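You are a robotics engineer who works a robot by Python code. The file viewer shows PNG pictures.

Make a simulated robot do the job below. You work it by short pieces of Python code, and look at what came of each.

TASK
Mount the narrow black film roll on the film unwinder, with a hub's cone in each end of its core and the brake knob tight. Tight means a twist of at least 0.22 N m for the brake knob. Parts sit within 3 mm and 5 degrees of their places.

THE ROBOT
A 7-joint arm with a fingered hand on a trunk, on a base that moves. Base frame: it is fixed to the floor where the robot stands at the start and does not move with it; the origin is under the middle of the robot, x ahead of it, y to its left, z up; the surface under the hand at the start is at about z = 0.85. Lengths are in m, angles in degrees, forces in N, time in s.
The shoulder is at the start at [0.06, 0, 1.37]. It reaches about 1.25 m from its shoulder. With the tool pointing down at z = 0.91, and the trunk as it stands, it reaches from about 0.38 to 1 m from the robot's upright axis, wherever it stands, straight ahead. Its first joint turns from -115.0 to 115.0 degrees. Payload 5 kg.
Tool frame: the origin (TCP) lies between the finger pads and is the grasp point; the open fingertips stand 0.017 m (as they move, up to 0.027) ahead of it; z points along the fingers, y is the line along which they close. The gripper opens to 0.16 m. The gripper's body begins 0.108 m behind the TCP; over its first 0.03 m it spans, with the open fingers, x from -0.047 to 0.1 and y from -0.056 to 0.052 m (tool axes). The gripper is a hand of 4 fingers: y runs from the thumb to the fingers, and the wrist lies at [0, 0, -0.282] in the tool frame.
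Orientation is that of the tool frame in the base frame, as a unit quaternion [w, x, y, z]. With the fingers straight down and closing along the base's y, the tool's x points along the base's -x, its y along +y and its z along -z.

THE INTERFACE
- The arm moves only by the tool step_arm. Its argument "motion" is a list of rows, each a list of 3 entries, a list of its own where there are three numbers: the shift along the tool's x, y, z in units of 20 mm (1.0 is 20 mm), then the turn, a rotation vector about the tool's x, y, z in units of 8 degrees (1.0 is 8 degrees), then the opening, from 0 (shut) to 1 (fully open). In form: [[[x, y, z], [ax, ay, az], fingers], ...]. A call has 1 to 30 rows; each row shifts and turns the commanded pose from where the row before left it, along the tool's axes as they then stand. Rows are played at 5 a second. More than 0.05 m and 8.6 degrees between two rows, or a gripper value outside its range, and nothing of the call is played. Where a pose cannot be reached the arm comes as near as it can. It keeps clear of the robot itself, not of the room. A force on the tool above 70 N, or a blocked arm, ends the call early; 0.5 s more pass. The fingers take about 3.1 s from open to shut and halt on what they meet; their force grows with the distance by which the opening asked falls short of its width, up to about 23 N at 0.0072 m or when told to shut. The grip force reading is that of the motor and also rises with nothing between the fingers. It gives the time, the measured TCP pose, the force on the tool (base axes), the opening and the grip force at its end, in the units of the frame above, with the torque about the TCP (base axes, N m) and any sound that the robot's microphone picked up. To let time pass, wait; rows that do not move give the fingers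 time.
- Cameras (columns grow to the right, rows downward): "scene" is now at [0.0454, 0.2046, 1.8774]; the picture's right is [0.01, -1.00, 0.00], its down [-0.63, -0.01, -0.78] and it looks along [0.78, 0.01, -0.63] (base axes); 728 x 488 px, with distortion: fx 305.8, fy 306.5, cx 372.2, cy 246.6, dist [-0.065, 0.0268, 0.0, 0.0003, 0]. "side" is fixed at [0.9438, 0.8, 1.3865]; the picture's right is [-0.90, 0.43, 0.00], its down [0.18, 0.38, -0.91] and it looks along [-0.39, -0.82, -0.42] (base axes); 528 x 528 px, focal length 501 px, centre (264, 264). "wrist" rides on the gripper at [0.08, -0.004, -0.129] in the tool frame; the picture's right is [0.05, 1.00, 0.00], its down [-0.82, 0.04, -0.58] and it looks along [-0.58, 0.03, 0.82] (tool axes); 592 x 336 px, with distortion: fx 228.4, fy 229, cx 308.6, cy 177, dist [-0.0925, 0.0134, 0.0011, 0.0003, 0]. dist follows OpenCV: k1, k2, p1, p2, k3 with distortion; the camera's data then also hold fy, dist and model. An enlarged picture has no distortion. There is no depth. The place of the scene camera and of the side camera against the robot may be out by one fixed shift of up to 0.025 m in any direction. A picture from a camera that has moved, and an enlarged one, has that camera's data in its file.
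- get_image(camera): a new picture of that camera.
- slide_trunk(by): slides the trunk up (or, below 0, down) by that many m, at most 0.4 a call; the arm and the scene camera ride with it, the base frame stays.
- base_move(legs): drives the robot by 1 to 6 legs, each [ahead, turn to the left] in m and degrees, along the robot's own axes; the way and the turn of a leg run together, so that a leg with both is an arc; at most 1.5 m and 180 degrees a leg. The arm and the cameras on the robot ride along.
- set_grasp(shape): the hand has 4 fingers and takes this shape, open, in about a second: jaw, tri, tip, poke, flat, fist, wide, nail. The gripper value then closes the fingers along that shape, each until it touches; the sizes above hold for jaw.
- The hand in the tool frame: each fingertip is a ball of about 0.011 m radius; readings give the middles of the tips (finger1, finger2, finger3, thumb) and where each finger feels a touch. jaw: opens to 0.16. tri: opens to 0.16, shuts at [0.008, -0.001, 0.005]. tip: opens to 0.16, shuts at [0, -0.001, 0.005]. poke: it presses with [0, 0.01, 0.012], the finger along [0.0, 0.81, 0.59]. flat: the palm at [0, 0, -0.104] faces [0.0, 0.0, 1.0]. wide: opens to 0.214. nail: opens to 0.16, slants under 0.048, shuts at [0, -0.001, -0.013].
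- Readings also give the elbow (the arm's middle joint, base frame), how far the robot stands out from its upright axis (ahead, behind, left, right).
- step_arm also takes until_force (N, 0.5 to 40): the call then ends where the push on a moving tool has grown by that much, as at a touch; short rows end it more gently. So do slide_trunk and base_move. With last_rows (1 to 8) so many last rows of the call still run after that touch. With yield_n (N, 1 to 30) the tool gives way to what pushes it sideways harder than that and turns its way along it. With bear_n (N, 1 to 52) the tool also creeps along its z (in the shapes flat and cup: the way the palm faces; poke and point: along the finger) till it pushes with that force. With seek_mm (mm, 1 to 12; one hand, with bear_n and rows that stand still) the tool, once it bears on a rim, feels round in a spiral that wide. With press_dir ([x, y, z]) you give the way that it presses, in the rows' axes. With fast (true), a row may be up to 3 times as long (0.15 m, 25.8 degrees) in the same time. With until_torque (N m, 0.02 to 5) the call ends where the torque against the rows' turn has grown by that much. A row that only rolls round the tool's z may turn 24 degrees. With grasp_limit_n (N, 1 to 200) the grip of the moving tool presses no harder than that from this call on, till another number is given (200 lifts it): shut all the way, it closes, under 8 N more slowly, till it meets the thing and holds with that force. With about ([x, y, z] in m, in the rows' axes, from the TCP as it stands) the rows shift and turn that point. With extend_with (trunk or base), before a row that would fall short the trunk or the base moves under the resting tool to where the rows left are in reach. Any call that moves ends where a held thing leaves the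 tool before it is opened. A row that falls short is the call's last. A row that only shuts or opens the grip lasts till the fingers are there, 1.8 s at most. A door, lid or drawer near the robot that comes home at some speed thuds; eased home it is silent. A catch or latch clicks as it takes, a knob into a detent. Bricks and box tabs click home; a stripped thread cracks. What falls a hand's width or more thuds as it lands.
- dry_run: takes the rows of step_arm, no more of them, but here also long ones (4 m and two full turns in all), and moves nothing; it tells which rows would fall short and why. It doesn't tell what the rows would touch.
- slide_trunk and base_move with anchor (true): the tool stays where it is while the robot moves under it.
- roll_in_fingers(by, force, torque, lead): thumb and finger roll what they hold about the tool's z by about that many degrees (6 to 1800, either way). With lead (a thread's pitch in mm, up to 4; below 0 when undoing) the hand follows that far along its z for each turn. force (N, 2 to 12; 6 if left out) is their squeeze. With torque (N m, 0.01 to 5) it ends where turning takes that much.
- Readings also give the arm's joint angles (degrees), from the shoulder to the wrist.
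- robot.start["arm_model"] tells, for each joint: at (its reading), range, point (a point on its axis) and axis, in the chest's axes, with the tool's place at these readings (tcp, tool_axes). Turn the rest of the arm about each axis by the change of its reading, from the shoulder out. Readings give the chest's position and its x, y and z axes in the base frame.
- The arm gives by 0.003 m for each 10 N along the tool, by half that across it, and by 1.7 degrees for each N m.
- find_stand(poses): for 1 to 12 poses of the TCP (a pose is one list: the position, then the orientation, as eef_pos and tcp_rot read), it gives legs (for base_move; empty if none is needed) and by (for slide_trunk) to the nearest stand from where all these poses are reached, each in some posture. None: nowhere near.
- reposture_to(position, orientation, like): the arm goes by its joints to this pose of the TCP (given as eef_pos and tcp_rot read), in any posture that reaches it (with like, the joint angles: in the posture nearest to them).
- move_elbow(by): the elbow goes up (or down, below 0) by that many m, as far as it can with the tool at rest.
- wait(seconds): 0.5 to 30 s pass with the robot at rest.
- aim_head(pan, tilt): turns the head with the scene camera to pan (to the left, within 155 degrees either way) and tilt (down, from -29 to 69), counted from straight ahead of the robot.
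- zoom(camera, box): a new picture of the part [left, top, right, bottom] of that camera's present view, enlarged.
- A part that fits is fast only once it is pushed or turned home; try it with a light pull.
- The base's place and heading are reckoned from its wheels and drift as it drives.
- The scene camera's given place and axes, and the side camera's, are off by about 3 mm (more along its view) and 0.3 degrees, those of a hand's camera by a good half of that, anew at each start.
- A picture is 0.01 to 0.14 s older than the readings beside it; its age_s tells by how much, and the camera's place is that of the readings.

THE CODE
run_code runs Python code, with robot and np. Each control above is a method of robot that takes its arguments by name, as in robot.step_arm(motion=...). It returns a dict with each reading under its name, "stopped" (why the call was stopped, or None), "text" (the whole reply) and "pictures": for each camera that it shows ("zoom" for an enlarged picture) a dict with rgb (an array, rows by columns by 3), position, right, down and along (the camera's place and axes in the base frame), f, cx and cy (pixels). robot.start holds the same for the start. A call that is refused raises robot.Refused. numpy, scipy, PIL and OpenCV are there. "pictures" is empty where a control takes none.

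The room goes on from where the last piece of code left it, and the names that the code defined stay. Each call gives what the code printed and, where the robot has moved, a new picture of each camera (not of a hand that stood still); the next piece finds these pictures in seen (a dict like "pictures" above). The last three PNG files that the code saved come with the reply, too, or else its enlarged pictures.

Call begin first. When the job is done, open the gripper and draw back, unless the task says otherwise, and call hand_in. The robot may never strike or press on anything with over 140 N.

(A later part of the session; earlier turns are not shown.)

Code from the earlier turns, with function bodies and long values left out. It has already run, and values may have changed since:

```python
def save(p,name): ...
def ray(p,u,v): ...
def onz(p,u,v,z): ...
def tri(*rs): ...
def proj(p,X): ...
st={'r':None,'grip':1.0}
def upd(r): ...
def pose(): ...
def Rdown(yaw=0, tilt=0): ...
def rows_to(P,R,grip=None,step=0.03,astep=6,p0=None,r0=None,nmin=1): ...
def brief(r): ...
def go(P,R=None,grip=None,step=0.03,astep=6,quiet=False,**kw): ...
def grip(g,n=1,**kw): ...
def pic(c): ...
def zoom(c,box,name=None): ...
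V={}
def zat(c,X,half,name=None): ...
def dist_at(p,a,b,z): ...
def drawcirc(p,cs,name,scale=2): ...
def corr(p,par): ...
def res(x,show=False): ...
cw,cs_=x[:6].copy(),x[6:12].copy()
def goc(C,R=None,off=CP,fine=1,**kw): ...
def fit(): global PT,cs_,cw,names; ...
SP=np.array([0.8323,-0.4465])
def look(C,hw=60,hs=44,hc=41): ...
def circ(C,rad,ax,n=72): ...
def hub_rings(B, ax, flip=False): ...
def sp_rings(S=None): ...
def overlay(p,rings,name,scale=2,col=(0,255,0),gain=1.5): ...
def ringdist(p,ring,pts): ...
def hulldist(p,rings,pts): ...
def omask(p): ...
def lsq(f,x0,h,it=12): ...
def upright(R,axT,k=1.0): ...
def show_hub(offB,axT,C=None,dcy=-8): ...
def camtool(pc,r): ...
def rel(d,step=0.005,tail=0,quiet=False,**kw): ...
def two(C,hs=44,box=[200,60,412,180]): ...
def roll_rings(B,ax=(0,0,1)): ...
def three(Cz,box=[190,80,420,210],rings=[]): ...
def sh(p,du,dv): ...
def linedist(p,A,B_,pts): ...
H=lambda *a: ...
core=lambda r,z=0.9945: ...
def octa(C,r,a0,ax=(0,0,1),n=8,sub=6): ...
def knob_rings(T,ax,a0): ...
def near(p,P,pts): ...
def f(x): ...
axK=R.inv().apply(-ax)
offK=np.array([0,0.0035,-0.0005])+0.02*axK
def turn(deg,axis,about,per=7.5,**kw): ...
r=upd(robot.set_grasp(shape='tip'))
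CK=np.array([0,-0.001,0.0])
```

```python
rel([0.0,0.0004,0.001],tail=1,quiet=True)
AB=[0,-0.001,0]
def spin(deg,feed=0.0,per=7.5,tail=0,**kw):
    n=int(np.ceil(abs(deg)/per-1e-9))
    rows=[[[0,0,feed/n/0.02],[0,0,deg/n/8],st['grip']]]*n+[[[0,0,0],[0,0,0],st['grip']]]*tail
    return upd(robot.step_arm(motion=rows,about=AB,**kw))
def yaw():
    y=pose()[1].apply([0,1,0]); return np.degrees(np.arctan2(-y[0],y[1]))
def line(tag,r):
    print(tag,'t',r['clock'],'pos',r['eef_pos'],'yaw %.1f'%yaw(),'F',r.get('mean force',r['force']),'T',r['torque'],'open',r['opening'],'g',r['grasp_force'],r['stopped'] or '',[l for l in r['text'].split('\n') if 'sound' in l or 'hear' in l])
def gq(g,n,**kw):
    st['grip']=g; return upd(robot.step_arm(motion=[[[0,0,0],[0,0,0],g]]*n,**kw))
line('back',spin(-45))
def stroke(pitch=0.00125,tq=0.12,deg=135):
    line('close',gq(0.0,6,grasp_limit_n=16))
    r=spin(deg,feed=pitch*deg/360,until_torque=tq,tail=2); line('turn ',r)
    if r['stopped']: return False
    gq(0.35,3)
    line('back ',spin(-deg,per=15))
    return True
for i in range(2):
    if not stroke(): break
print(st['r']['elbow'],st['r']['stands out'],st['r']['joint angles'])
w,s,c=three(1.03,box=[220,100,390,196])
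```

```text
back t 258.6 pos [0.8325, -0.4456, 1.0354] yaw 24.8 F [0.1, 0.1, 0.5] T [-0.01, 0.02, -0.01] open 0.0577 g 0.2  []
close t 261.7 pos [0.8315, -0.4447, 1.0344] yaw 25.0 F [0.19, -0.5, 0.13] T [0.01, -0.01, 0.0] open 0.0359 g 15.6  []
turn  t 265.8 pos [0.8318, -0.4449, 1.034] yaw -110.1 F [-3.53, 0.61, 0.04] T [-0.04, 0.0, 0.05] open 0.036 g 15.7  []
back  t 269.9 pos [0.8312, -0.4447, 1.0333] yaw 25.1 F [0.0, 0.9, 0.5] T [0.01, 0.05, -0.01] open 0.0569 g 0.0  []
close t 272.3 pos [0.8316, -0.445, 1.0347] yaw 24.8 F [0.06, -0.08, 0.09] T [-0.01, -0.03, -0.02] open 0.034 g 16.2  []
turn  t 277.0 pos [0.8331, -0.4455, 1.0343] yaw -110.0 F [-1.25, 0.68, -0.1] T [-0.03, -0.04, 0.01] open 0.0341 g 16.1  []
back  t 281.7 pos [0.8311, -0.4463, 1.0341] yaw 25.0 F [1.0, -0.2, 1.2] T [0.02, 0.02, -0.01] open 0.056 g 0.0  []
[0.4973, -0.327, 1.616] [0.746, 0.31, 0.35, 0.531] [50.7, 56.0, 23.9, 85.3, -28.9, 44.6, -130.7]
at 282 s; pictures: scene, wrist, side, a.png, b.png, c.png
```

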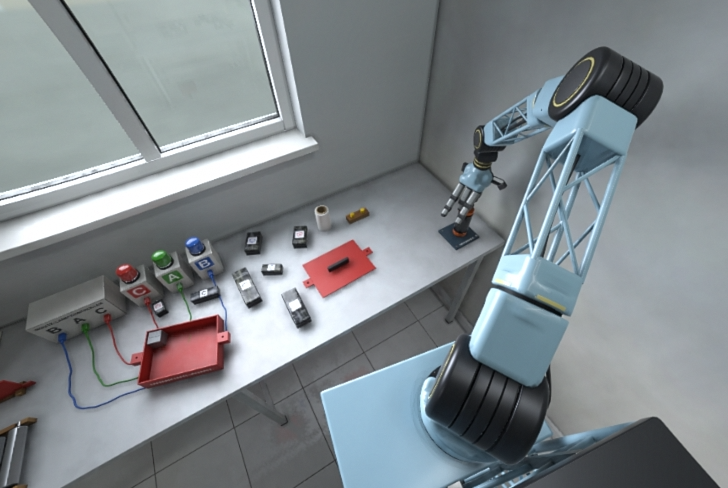

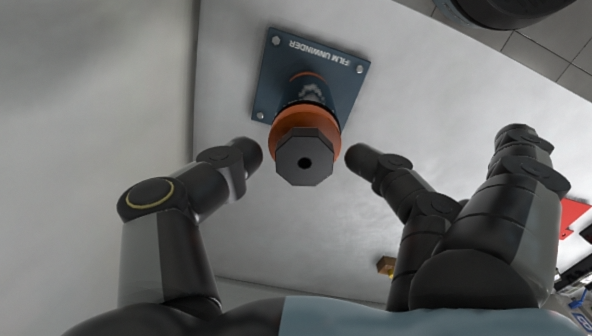

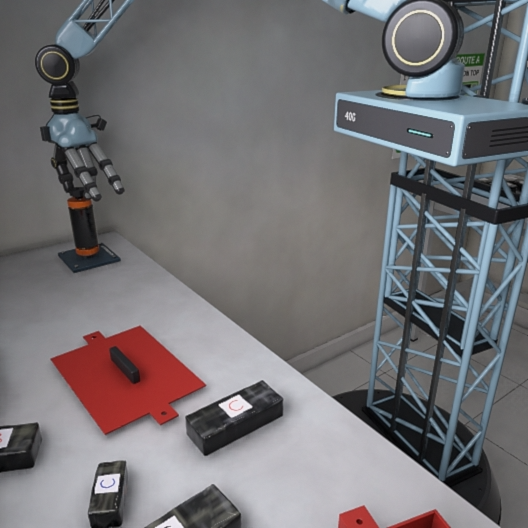

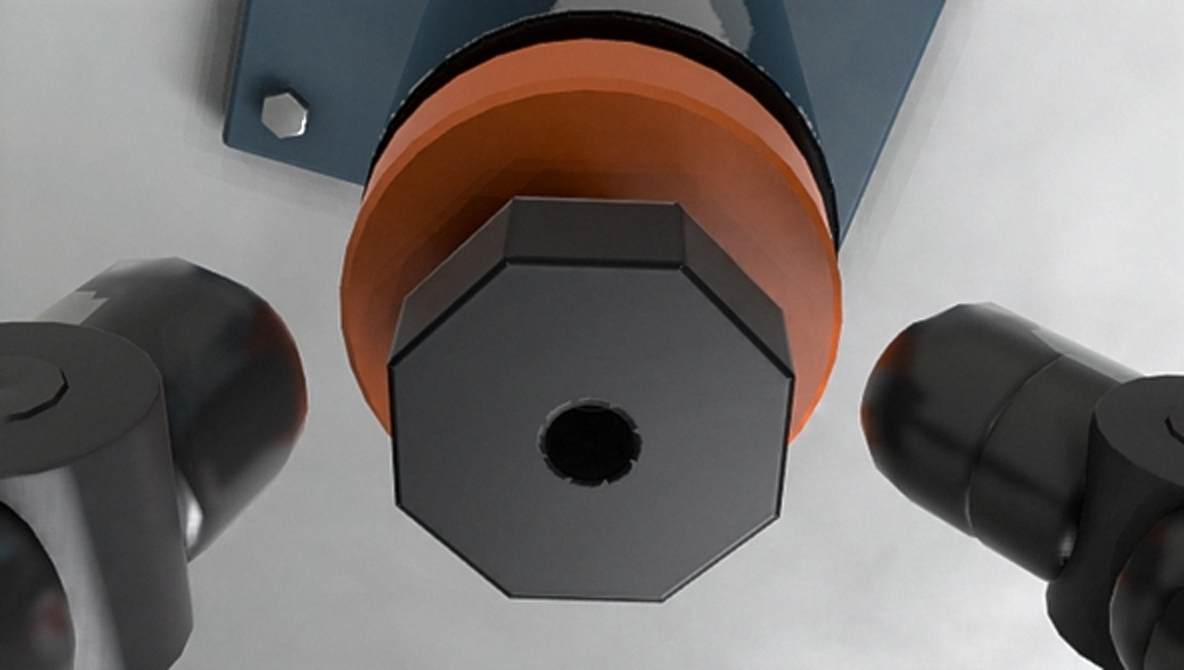

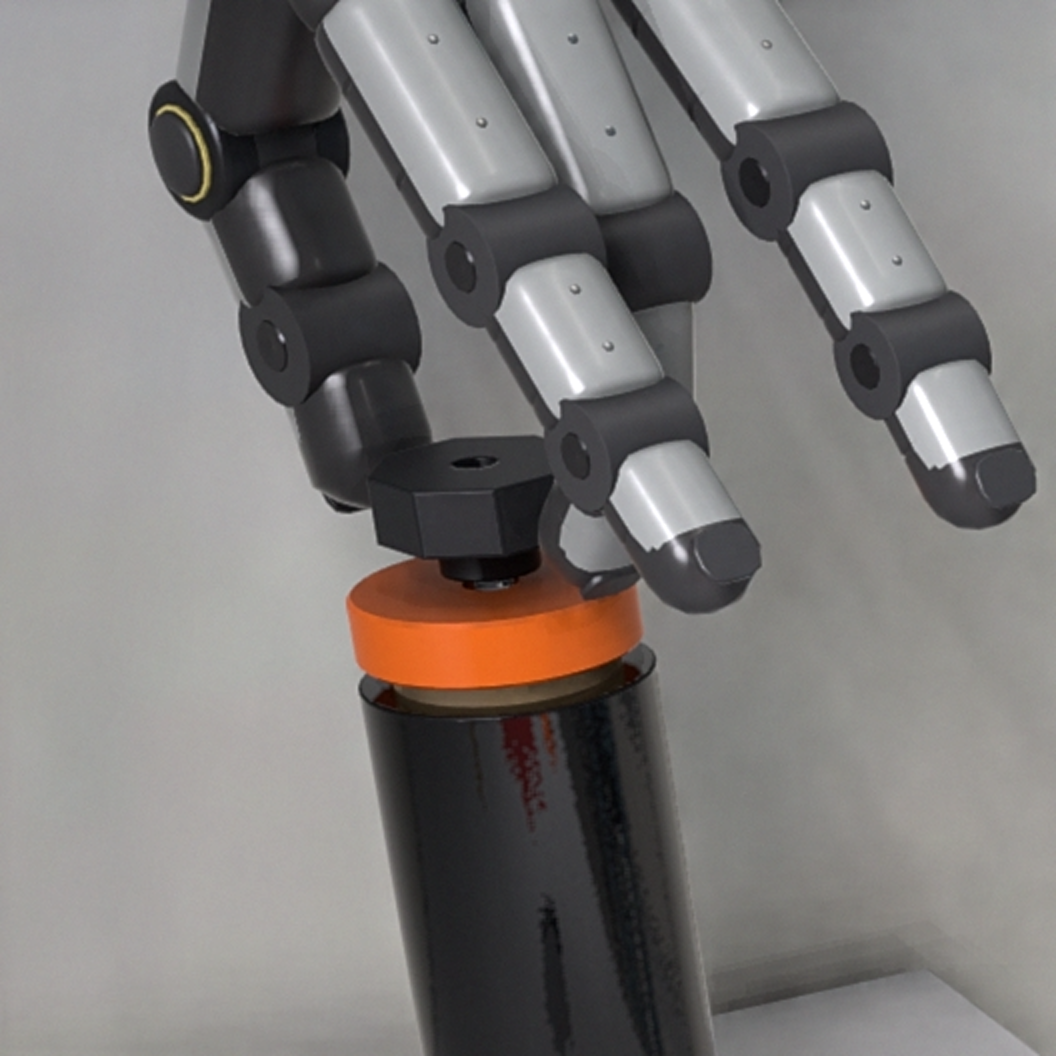

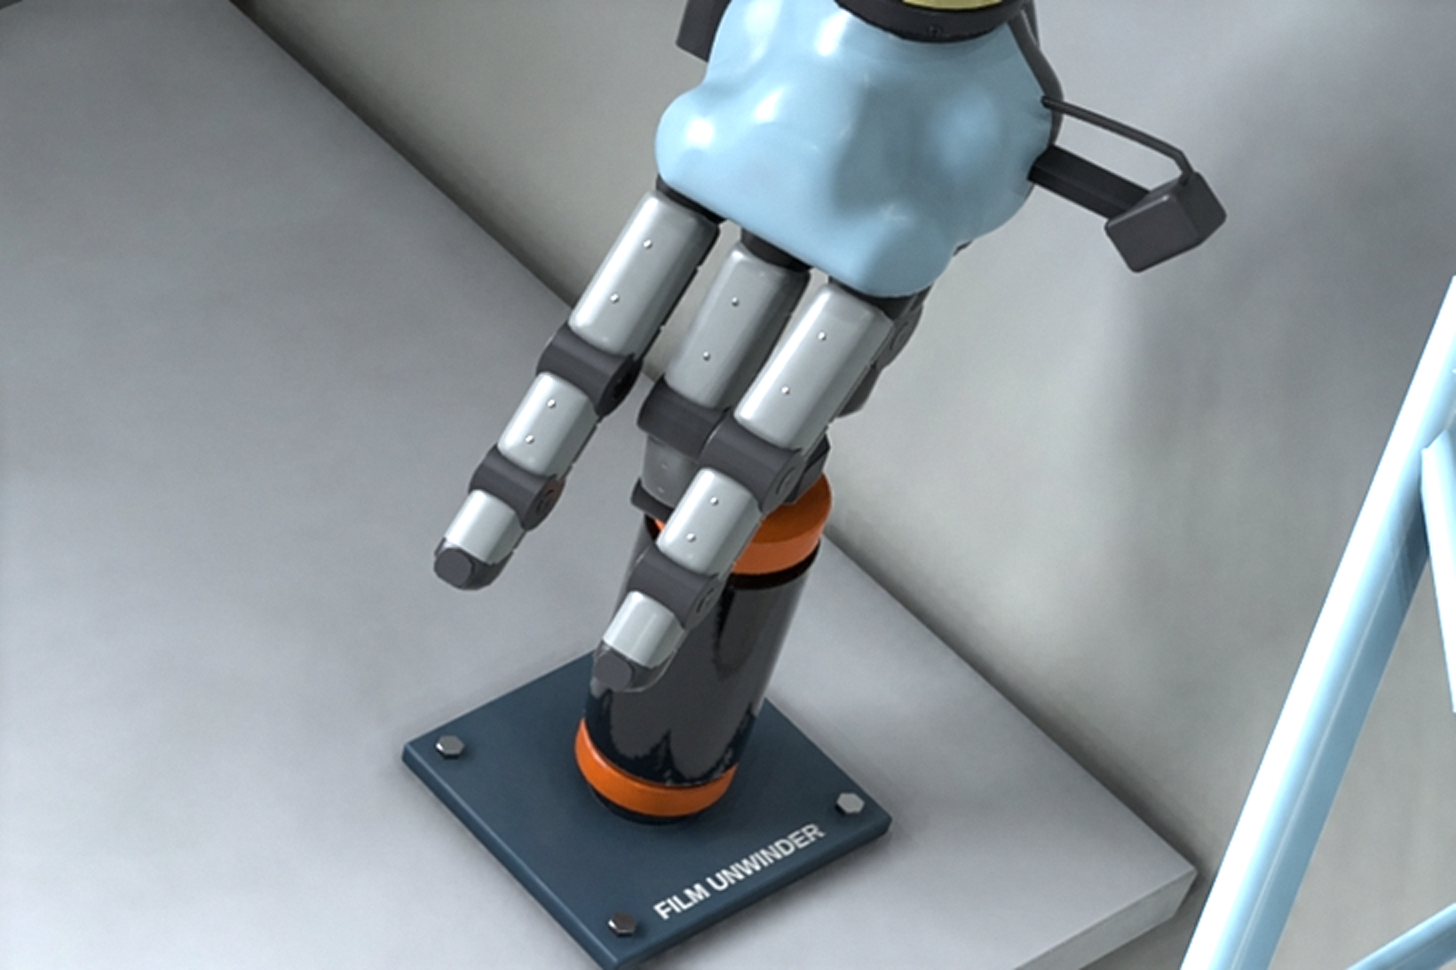

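```python
for i in range(7):
    if not stroke(): break
print(i)
brief(upd(robot.wait(seconds=0.8)))
w,s,c=three(1.03,box=[220,100,390,196])
```

```text
close t 284.3 pos [0.831, -0.4459, 1.0337] yaw 24.6 F [-0.25, 0.81, 0.19] T [0.07, 0.03, 0.03] open 0.0337 g 15.4  []
turn  t 288.4 pos [0.8332, -0.4475, 1.0323] yaw -110.1 F [-0.68, 1.5, 0.57] T [0.01, -0.04, 0.02] open 0.0329 g 16.0  []
back  t 292.7 pos [0.8309, -0.4456, 1.0353] yaw 25.0 F [0.0, 0.9, -0.3] T [0.01, 0.0, -0.02] open 0.0551 g 0.0  []
close t 295.0 pos [0.831, -0.445, 1.0333] yaw 24.7 F [0.3, -0.23, 0.17] T [0.01, 0.02, 0.0] open 0.0345 g 15.9  []
turn  t 299.2 pos [0.8331, -0.4466, 1.0338] yaw -110.4 F [-0.81, 1.53, 0.16] T [0.01, 0.0, 0.0] open 0.0344 g 15.8  []
back  t 303.4 pos [0.8313, -0.4451, 1.0346] yaw 25.2 F [-0.5, -0.3, -0.5] T [0.02, -0.03, 0.0] open 0.0559 g 0.1  []
close t 305.8 pos [0.832, -0.4469, 1.0343] yaw 25.0 F [0.06, 0.04, -0.16] T [0.05, -0.02, -0.04] open 0.0336 g 16.2  []
turn  t 309.9 pos [0.8323, -0.4454, 1.0339] yaw -110.5 F [-2.91, 1.71, 0.58] T [0.01, -0.01, 0.01] open 0.0336 g 16.0  []
back  t 314.2 pos [0.8314, -0.4452, 1.0357] yaw 25.2 F [0.4, -0.2, 0.1] T [0.03, 0.01, -0.02] open 0.0555 g 0.0  []
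close t 316.5 pos [0.8312, -0.4448, 1.0352] yaw 24.8 F [-0.28, 0.52, 0.09] T [0.03, -0.01, 0.02] open 0.0339 g 15.8  []
turn  t 320.6 pos [0.8323, -0.4457, 1.033] yaw -109.9 F [-0.26, 1.02, 0.03] T [0.03, -0.02, 0.01] open 0.0338 g 16.0  []
back  t 324.8 pos [0.8316, -0.4442, 1.0356] yaw 25.2 F [0.1, -0.2, -0.4] T [-0.02, -0.01, 0.03] open 0.0561 g 0.0  []
close t 327.5 pos [0.832, -0.4441, 1.0345] yaw 24.6 F [0.05, -0.14, -0.17] T [-0.01, -0.02, 0.03] open 0.0346 g 15.8  []
turn  t 331.6 pos [0.8343, -0.4458, 1.0342] yaw -110.2 F [-0.53, 0.71, 0.24] T [0.03, 0.02, 0.06] open 0.0346 g 15.8  []
back  t 335.9 pos [0.8311, -0.4446, 1.0357] yaw 25.3 F [0.1, 0.2, -0.3] T [-0.04, -0.01, -0.01] open 0.0558 g 0.0  []
close t 338.6 pos [0.8313, -0.446, 1.0341] yaw 25.0 F [0.07, -0.28, 0.09] T [0.02, 0.0, 0.03] open 0.0353 g 15.9  []
turn  t 342.7 pos [0.833, -0.4453, 1.0346] yaw -110.1 F [-0.53, 1.95, 0.19] T [-0.01, -0.01, 0.01] open 0.0352 g 16.1  []
back  t 346.9 pos [0.8316, -0.4461, 1.0348] yaw 25.3 F [-0.7, 0.5, -0.4] T [0.06, -0.01, -0.02] open 0.0568 g 0.1  []
close t 349.4 pos [0.8311, -0.4435, 1.0351] yaw 24.8 F [-0.32, 0.71, 0.03] T [0.07, 0.01, 0.02] open 0.0342 g 16.1  []
turn  t 353.5 pos [0.8339, -0.4468, 1.0343] yaw -110.0 F [0.17, 1.4, -0.04] T [-0.05, -0.03, 0.14] open 0.0333 g 15.8  []
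back  t 357.6 pos [0.832, -0.4453, 1.0343] yaw 25.0 F [0.7, -0.2, -0.2] T [-0.01, -0.03, 0.0] open 0.057 g 0.0  []
6
clock=358.4 | eef_pos=[0.8317, -0.4456, 1.0343] | force=[-0.1, 0.1, 0.6] | torque=[0.02, 0.0, 0.03] | opening=0.057 | grasp_force=0.0 | stopped=None | z= [ 0.0013 -0.0059 -1.    ] y= [-0.418   0.9084 -0.0059]
   >> mean force: [0.06, 0.28, 0.04]
at 358 s; pictures: scene, wrist, side, a.png, b.png, c.png
```

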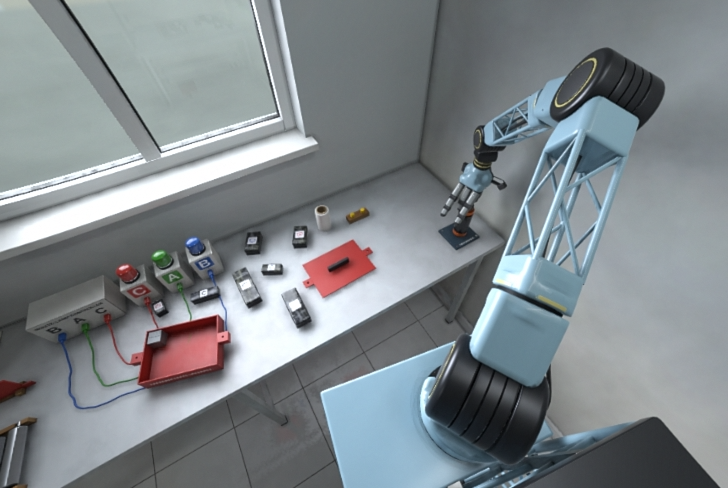

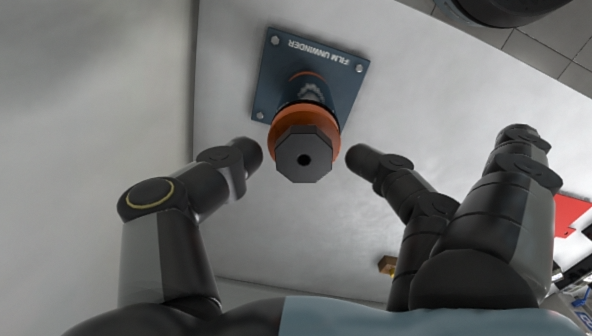

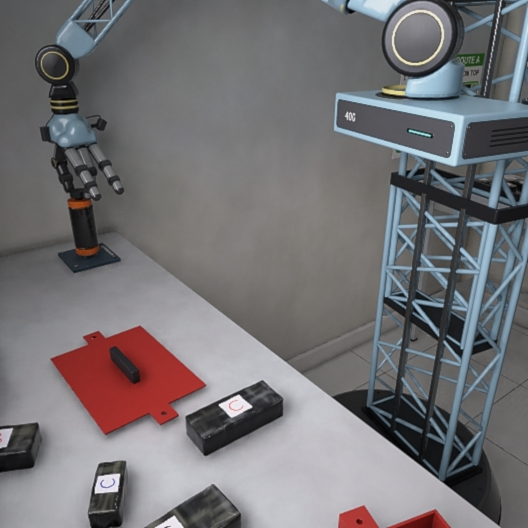

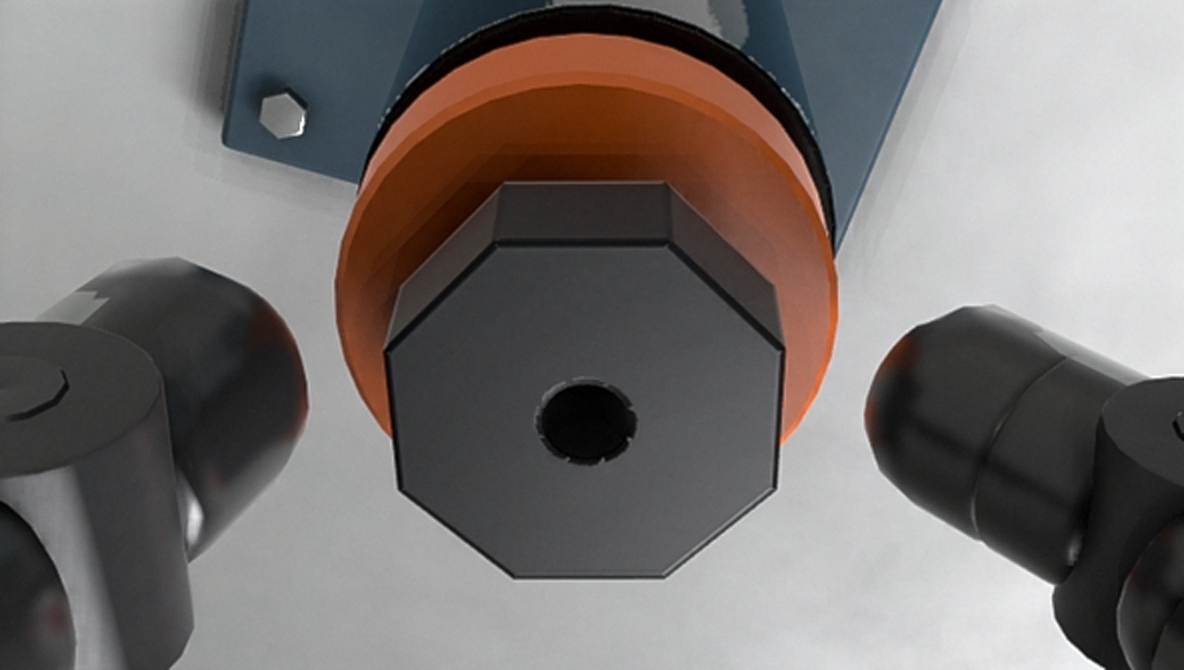

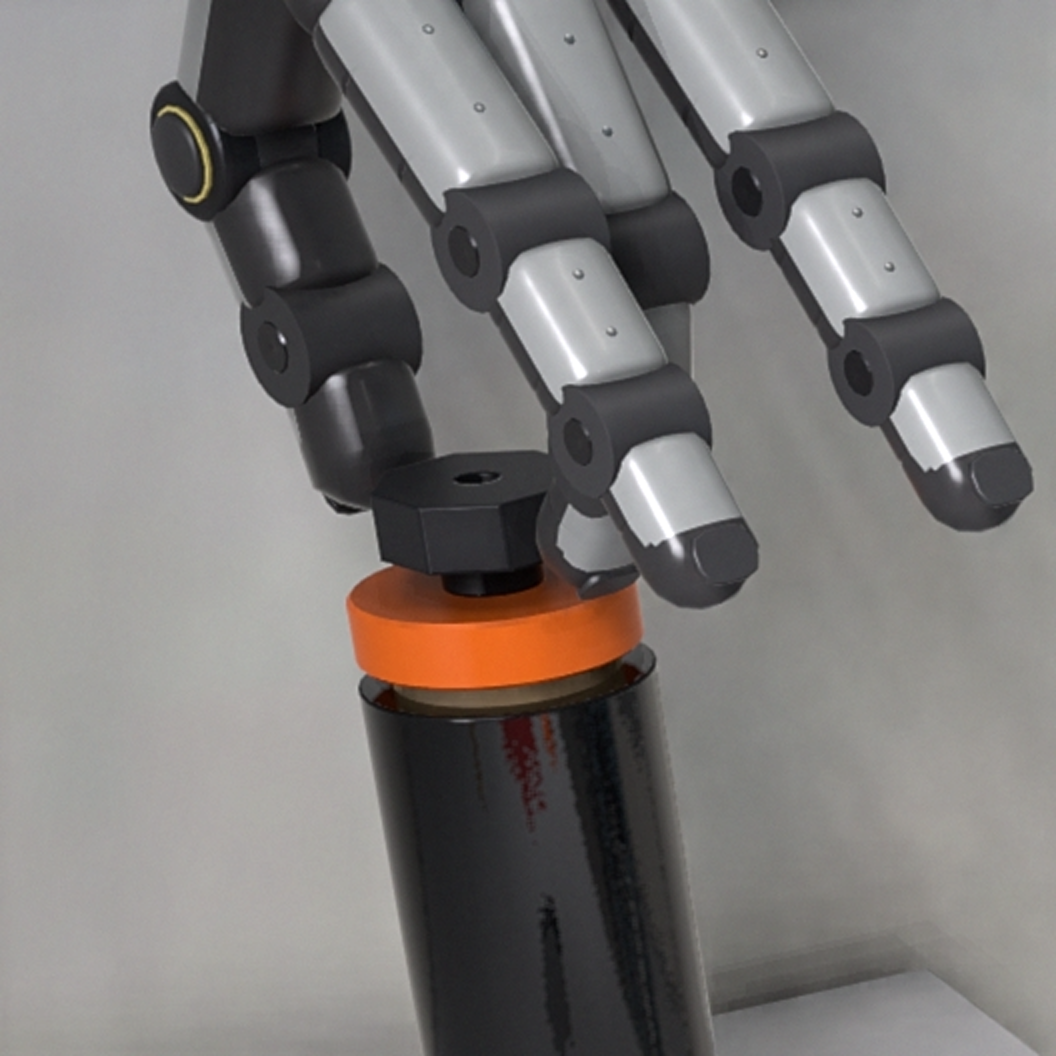

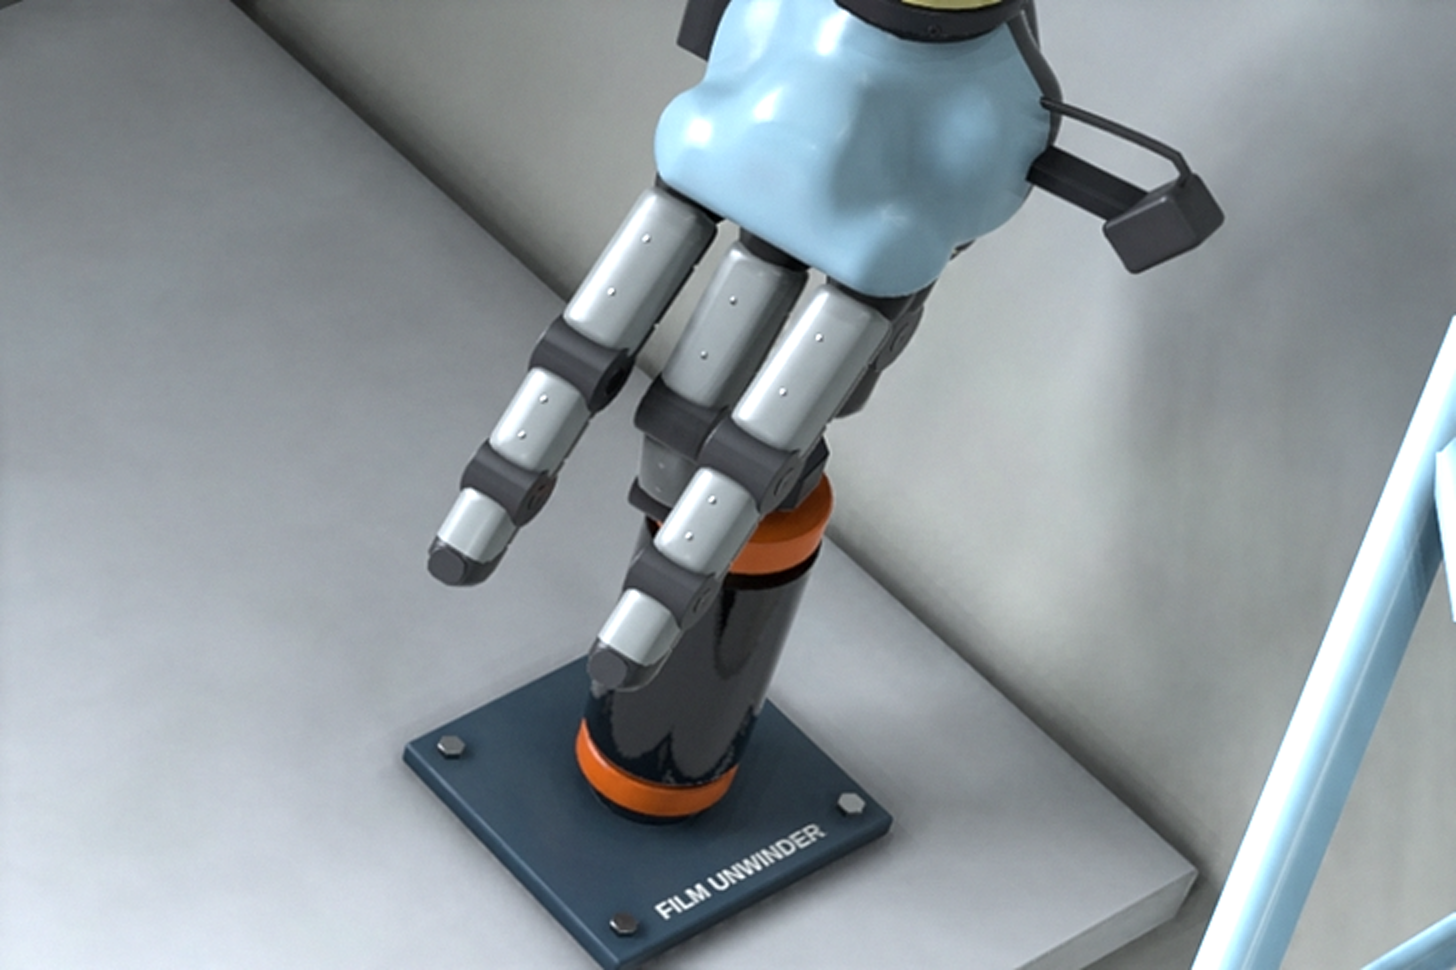

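```python
rel([0,0,-0.0035],step=0.002,tail=1,until_force=3)
def tz(n=5):
    a=[];F_=[]
    for i in range(n):
        r=upd(robot.wait(seconds=0.5)); a.append(r['torque'][2]);F_.append(r['mean force'] if 'mean force' in r else r['force'])
    return round(float(np.mean(a)),3),a,np.mean(F_,0)
print('free',tz())
line('close',gq(0.0,8,grasp_limit_n=23)); print(st['r']['touch'] if 'touch' in st['r'] else '')
print('closed',tz())
for k in range(6):
    r=spin(3,per=1.5,until_torque=0.25); t=tz(4); print('yaw %.1f'%yaw(),t,r['stopped'],r['grasp_force'])
    if t[0]>0.2: break
w=zoom('wrist',[220,100,390,196]);overlay(corr(w,cw),[],'a.png')
```

```text
clock=359.1 | eef_pos=[0.8314, -0.4445, 1.0316] | force=[0.2, -0.8, -0.2] | torque=[-0.02, -0.02, 0.03] | opening=0.057 | grasp_force=0.0 | stopped=None | z= [ 0.0013 -0.0059 -1.    ] y= [-0.4162  0.9092 -0.0059]
   >> joints allow a turn about the tool's z of: [360.0, -60.0]
free (0.018, [0.03, -0.01, 0.03, 0.03, 0.01], array([ 0.068, -0.022, -0.03 ]))
close t 364.6 pos [0.8317, -0.4444, 1.0311] yaw 24.7 F [0.18, -0.36, 0.03] T [0.02, 0.03, 0.06] open 0.0351 g 22.7  []
[None, [0.0001, 0.0176, 0.0059], None, [0.0008, -0.0218, 0.0035]]
closed (0.046, [0.03, 0.08, 0.06, 0.01, 0.05], array([ 0.554, -0.946,  0.032]))
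yaw 22.1 (0.125, [0.15, 0.11, 0.12, 0.12], array([-0.3125,  0.7325, -0.065 ])) None 23.2
yaw 19.3 (0.117, [0.12, 0.12, 0.12, 0.11], array([-1.5575, -1.9975,  0.1025])) None 23.0
yaw 16.2 (0.125, [0.11, 0.13, 0.13, 0.13], array([-0.9975,  0.705 ,  0.005 ])) None 23.3
yaw 13.2 (0.113, [0.1, 0.14, 0.11, 0.1], array([-1.0825,  1.24  ,  0.1125])) None 22.8
yaw 10.3 (0.16, [0.18, 0.17, 0.14, 0.15], array([-0.8725,  1.1425,  0.0275])) None 23.3
yaw 7.1 (0.163, [0.19, 0.17, 0.15, 0.14], array([-0.635 ,  1.2775,  0.015 ])) None 22.9
at 383 s; pictures: scene, wrist, side, a.png
```

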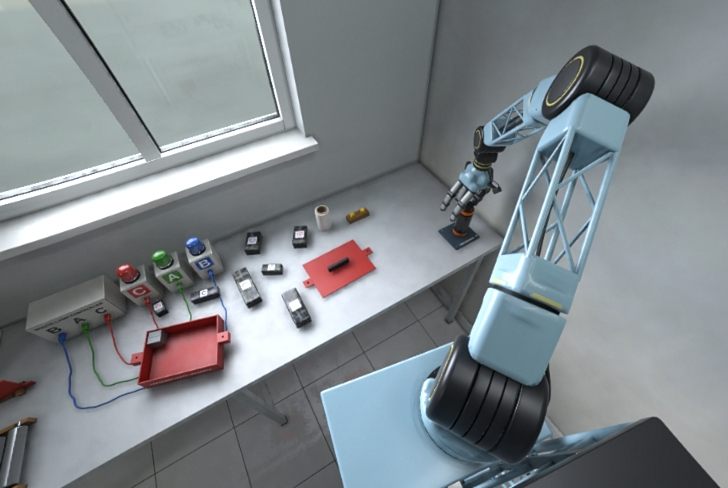

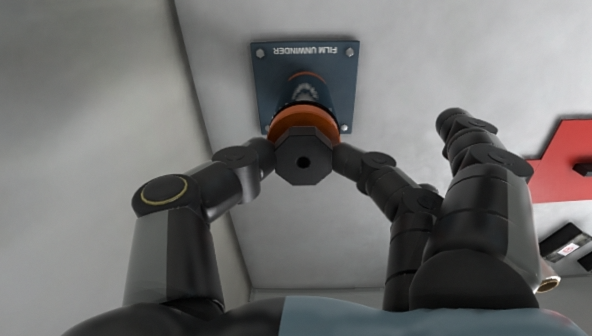

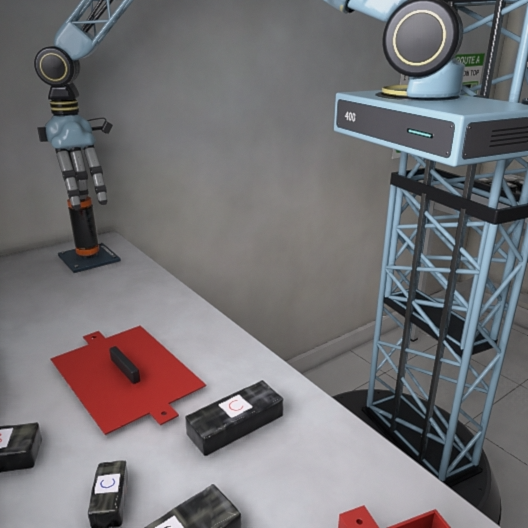

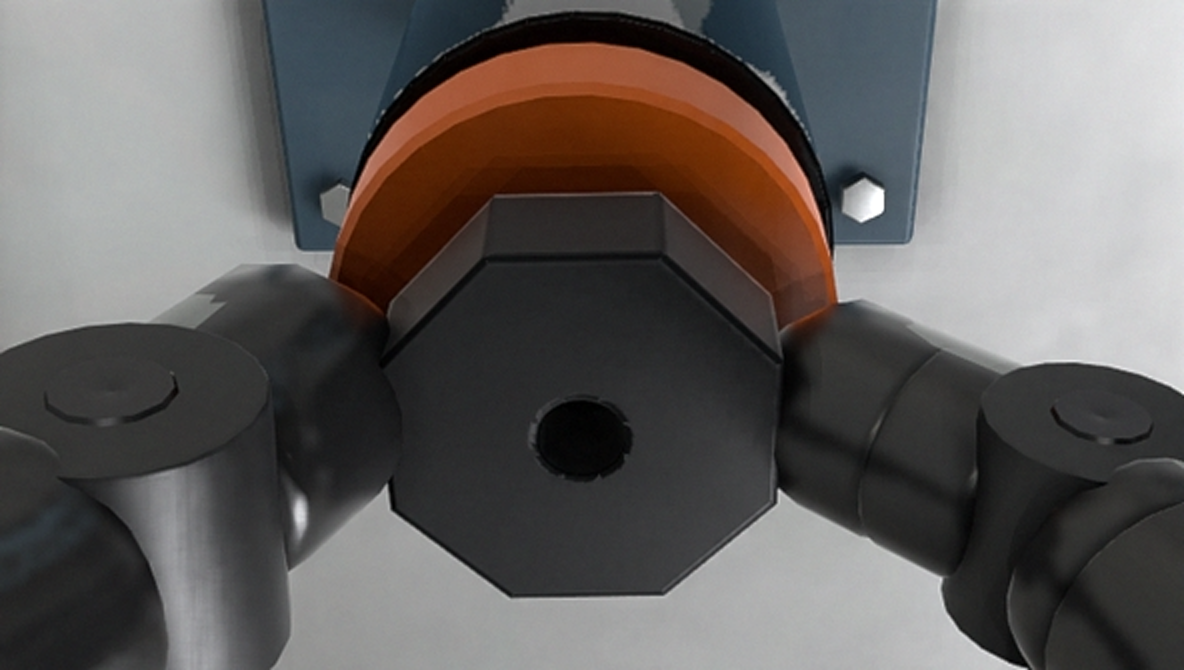

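```python
for k in range(14):
    r=spin(6,per=2,until_torque=0.25); t=tz(4); print('yaw %.1f'%yaw(),t,r['stopped'],r['grasp_force'],[l for l in r['text'].split('\n') if 'sound' in l or 'hear' in l])
    if t[0]>0.29 or r['stopped']: break
print(tz(8))
w=zoom('wrist',[220,100,390,196]);overlay(corr(w,cw),[],'a.png')
```

```text
yaw 1.4 (0.16, [0.16, 0.17, 0.15, 0.16], array([-0.7725,  0.875 ,  0.27  ])) None 22.8 []
yaw -4.6 (0.19, [0.2, 0.16, 0.21, 0.19], array([-0.7425,  1.3475,  0.26  ])) None 22.3 []
yaw -10.6 (0.198, [0.23, 0.2, 0.19, 0.17], array([-0.9375,  0.6925,  0.2   ])) None 22.9 []
yaw -16.8 (0.225, [0.23, 0.25, 0.23, 0.19], array([-0.99  ,  1.0575,  0.0625])) None 22.6 []
yaw -22.4 (0.23, [0.25, 0.24, 0.22, 0.21], array([-0.5825,  2.4325,  0.1025])) None 22.3 []
yaw -28.4 (0.268, [0.25, 0.29, 0.26, 0.27], array([-1.01  ,  0.8925, -0.17  ])) None 23.6 []
yaw -34.4 (0.288, [0.27, 0.28, 0.28, 0.32], array([-0.38  ,  0.645 ,  0.1375])) None 22.8 []
yaw -40.3 (0.27, [0.26, 0.27, 0.27, 0.28], array([-0.7425,  0.5475, -0.1725])) None 22.6 []
yaw -46.4 (0.31, [0.33, 0.3, 0.33, 0.28], array([-1.01 ,  1.075, -0.115])) None 23.1 []
(0.286, [0.29, 0.3, 0.29, 0.29, 0.27, 0.31, 0.28, 0.26], array([-1.1387,  1.18  , -0.005 ]))
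at 414 s; pictures: scene, wrist, side, a.png
```

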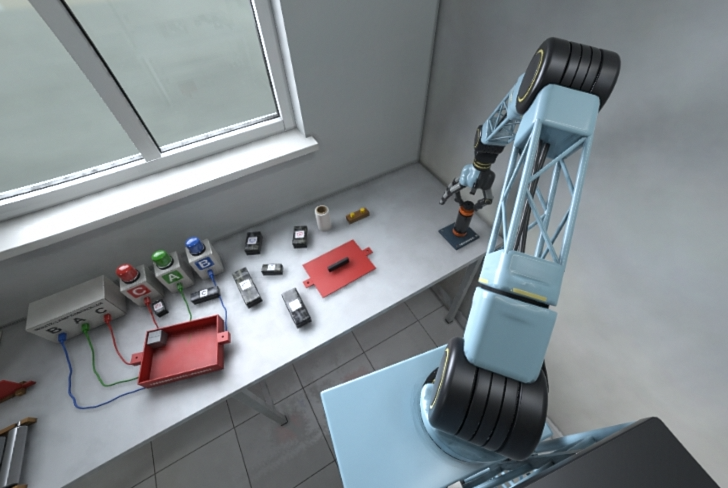

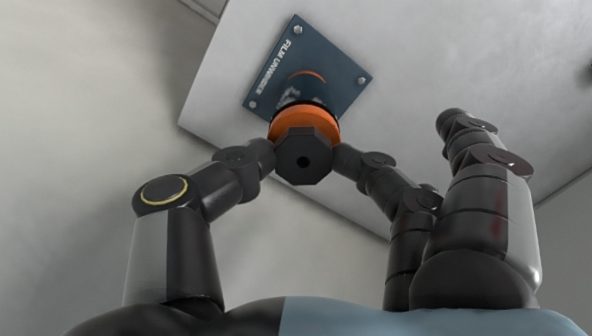

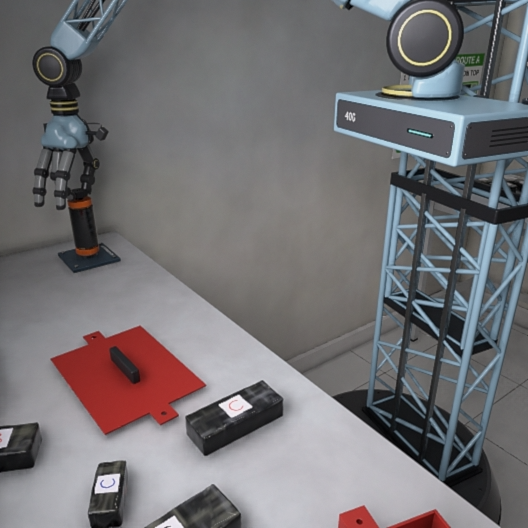

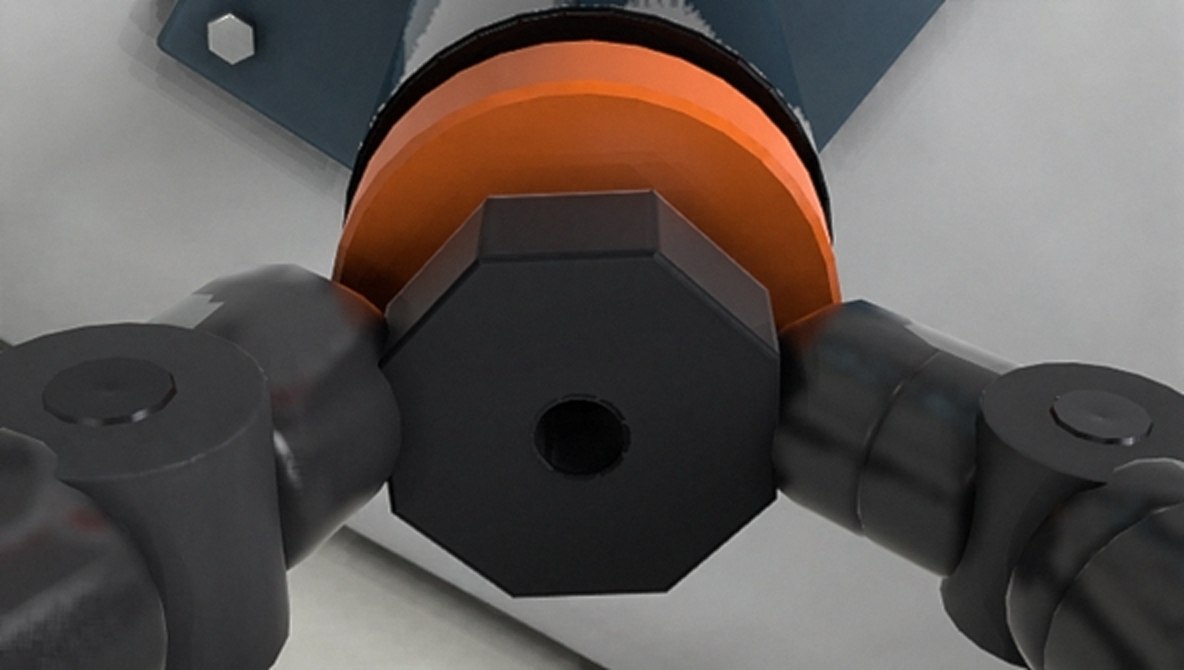

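```python
r=spin(8,per=2,until_torque=0.15); print('yaw %.1f'%yaw(),tz(8),r['stopped'])
grip(0.40,n=4); print('free',tz(5))
rel([0,0,0.09],step=0.008,until_force=5,tail=1)
rel([-0.10,0.06,0.03],step=0.02,tail=2)
s=zat('side',[SP[0],SP[1],0.95],48); c=zat('scene',[SP[0],SP[1],0.95],41); w=zat('wrist',[SP[0],SP[1],0.96],55)
overlay(corr(s,cs_),[],'a.png');overlay(corr(w,cw),[],'b.png');overlay(c,[],'c.png')
```

```text
yaw -54.4 (0.325, [0.38, 0.34, 0.31, 0.33, 0.32, 0.31, 0.31, 0.3], array([-0.375 ,  0.7312, -0.0663])) None
clock=420.8 | eef_pos=[0.8328, -0.4438, 1.0315] | force=[-0.6, 0.6, 0.1] | torque=[0.02, 0.0, 0.02] | opening=0.0643 | grasp_force=0.1 | stopped=None | z= [ 0.0018 -0.0009 -1.    ] y= [0.8194 0.5732 0.0009]
   >> mean force: [-0.08, 0.06, 0.14]
   >> joints allow a turn about the tool's z of: [280.0, -140.0]
free (-0.02, [-0.03, -0.02, -0.01, -0.01, -0.03], array([-0.054, -0.044, -0.214]))
clock=427.4 | eef_pos=[0.8334, -0.4443, 1.1217] | force=[0.7, 0.0, 0.5] | torque=[0.02, -0.05, 0.01] | opening=0.0643 | grasp_force=0.0 | stopped=None | z= [ 0.0018 -0.0009 -1.    ] y= [0.8194 0.5732 0.0009]
   >> joints allow a turn about the tool's z of: [280.0, -140.0]
clock=429.6 | eef_pos=[0.7335, -0.3837, 1.1513] | force=[0.1, 0.4, 0.1] | torque=[0.01, 0.0, 0.0] | opening=0.0643 | grasp_force=0.0 | stopped=None | z= [ 0.0018 -0.0009 -1.    ] y= [0.8194 0.5732 0.0009]
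   >> mean force: [-0.31, 0.16, -0.21]
   >> joints allow a turn about the tool's z of: [290.0, -150.0]
at 430 s; pictures: scene, wrist, side, a.png, b.png, c.png
```

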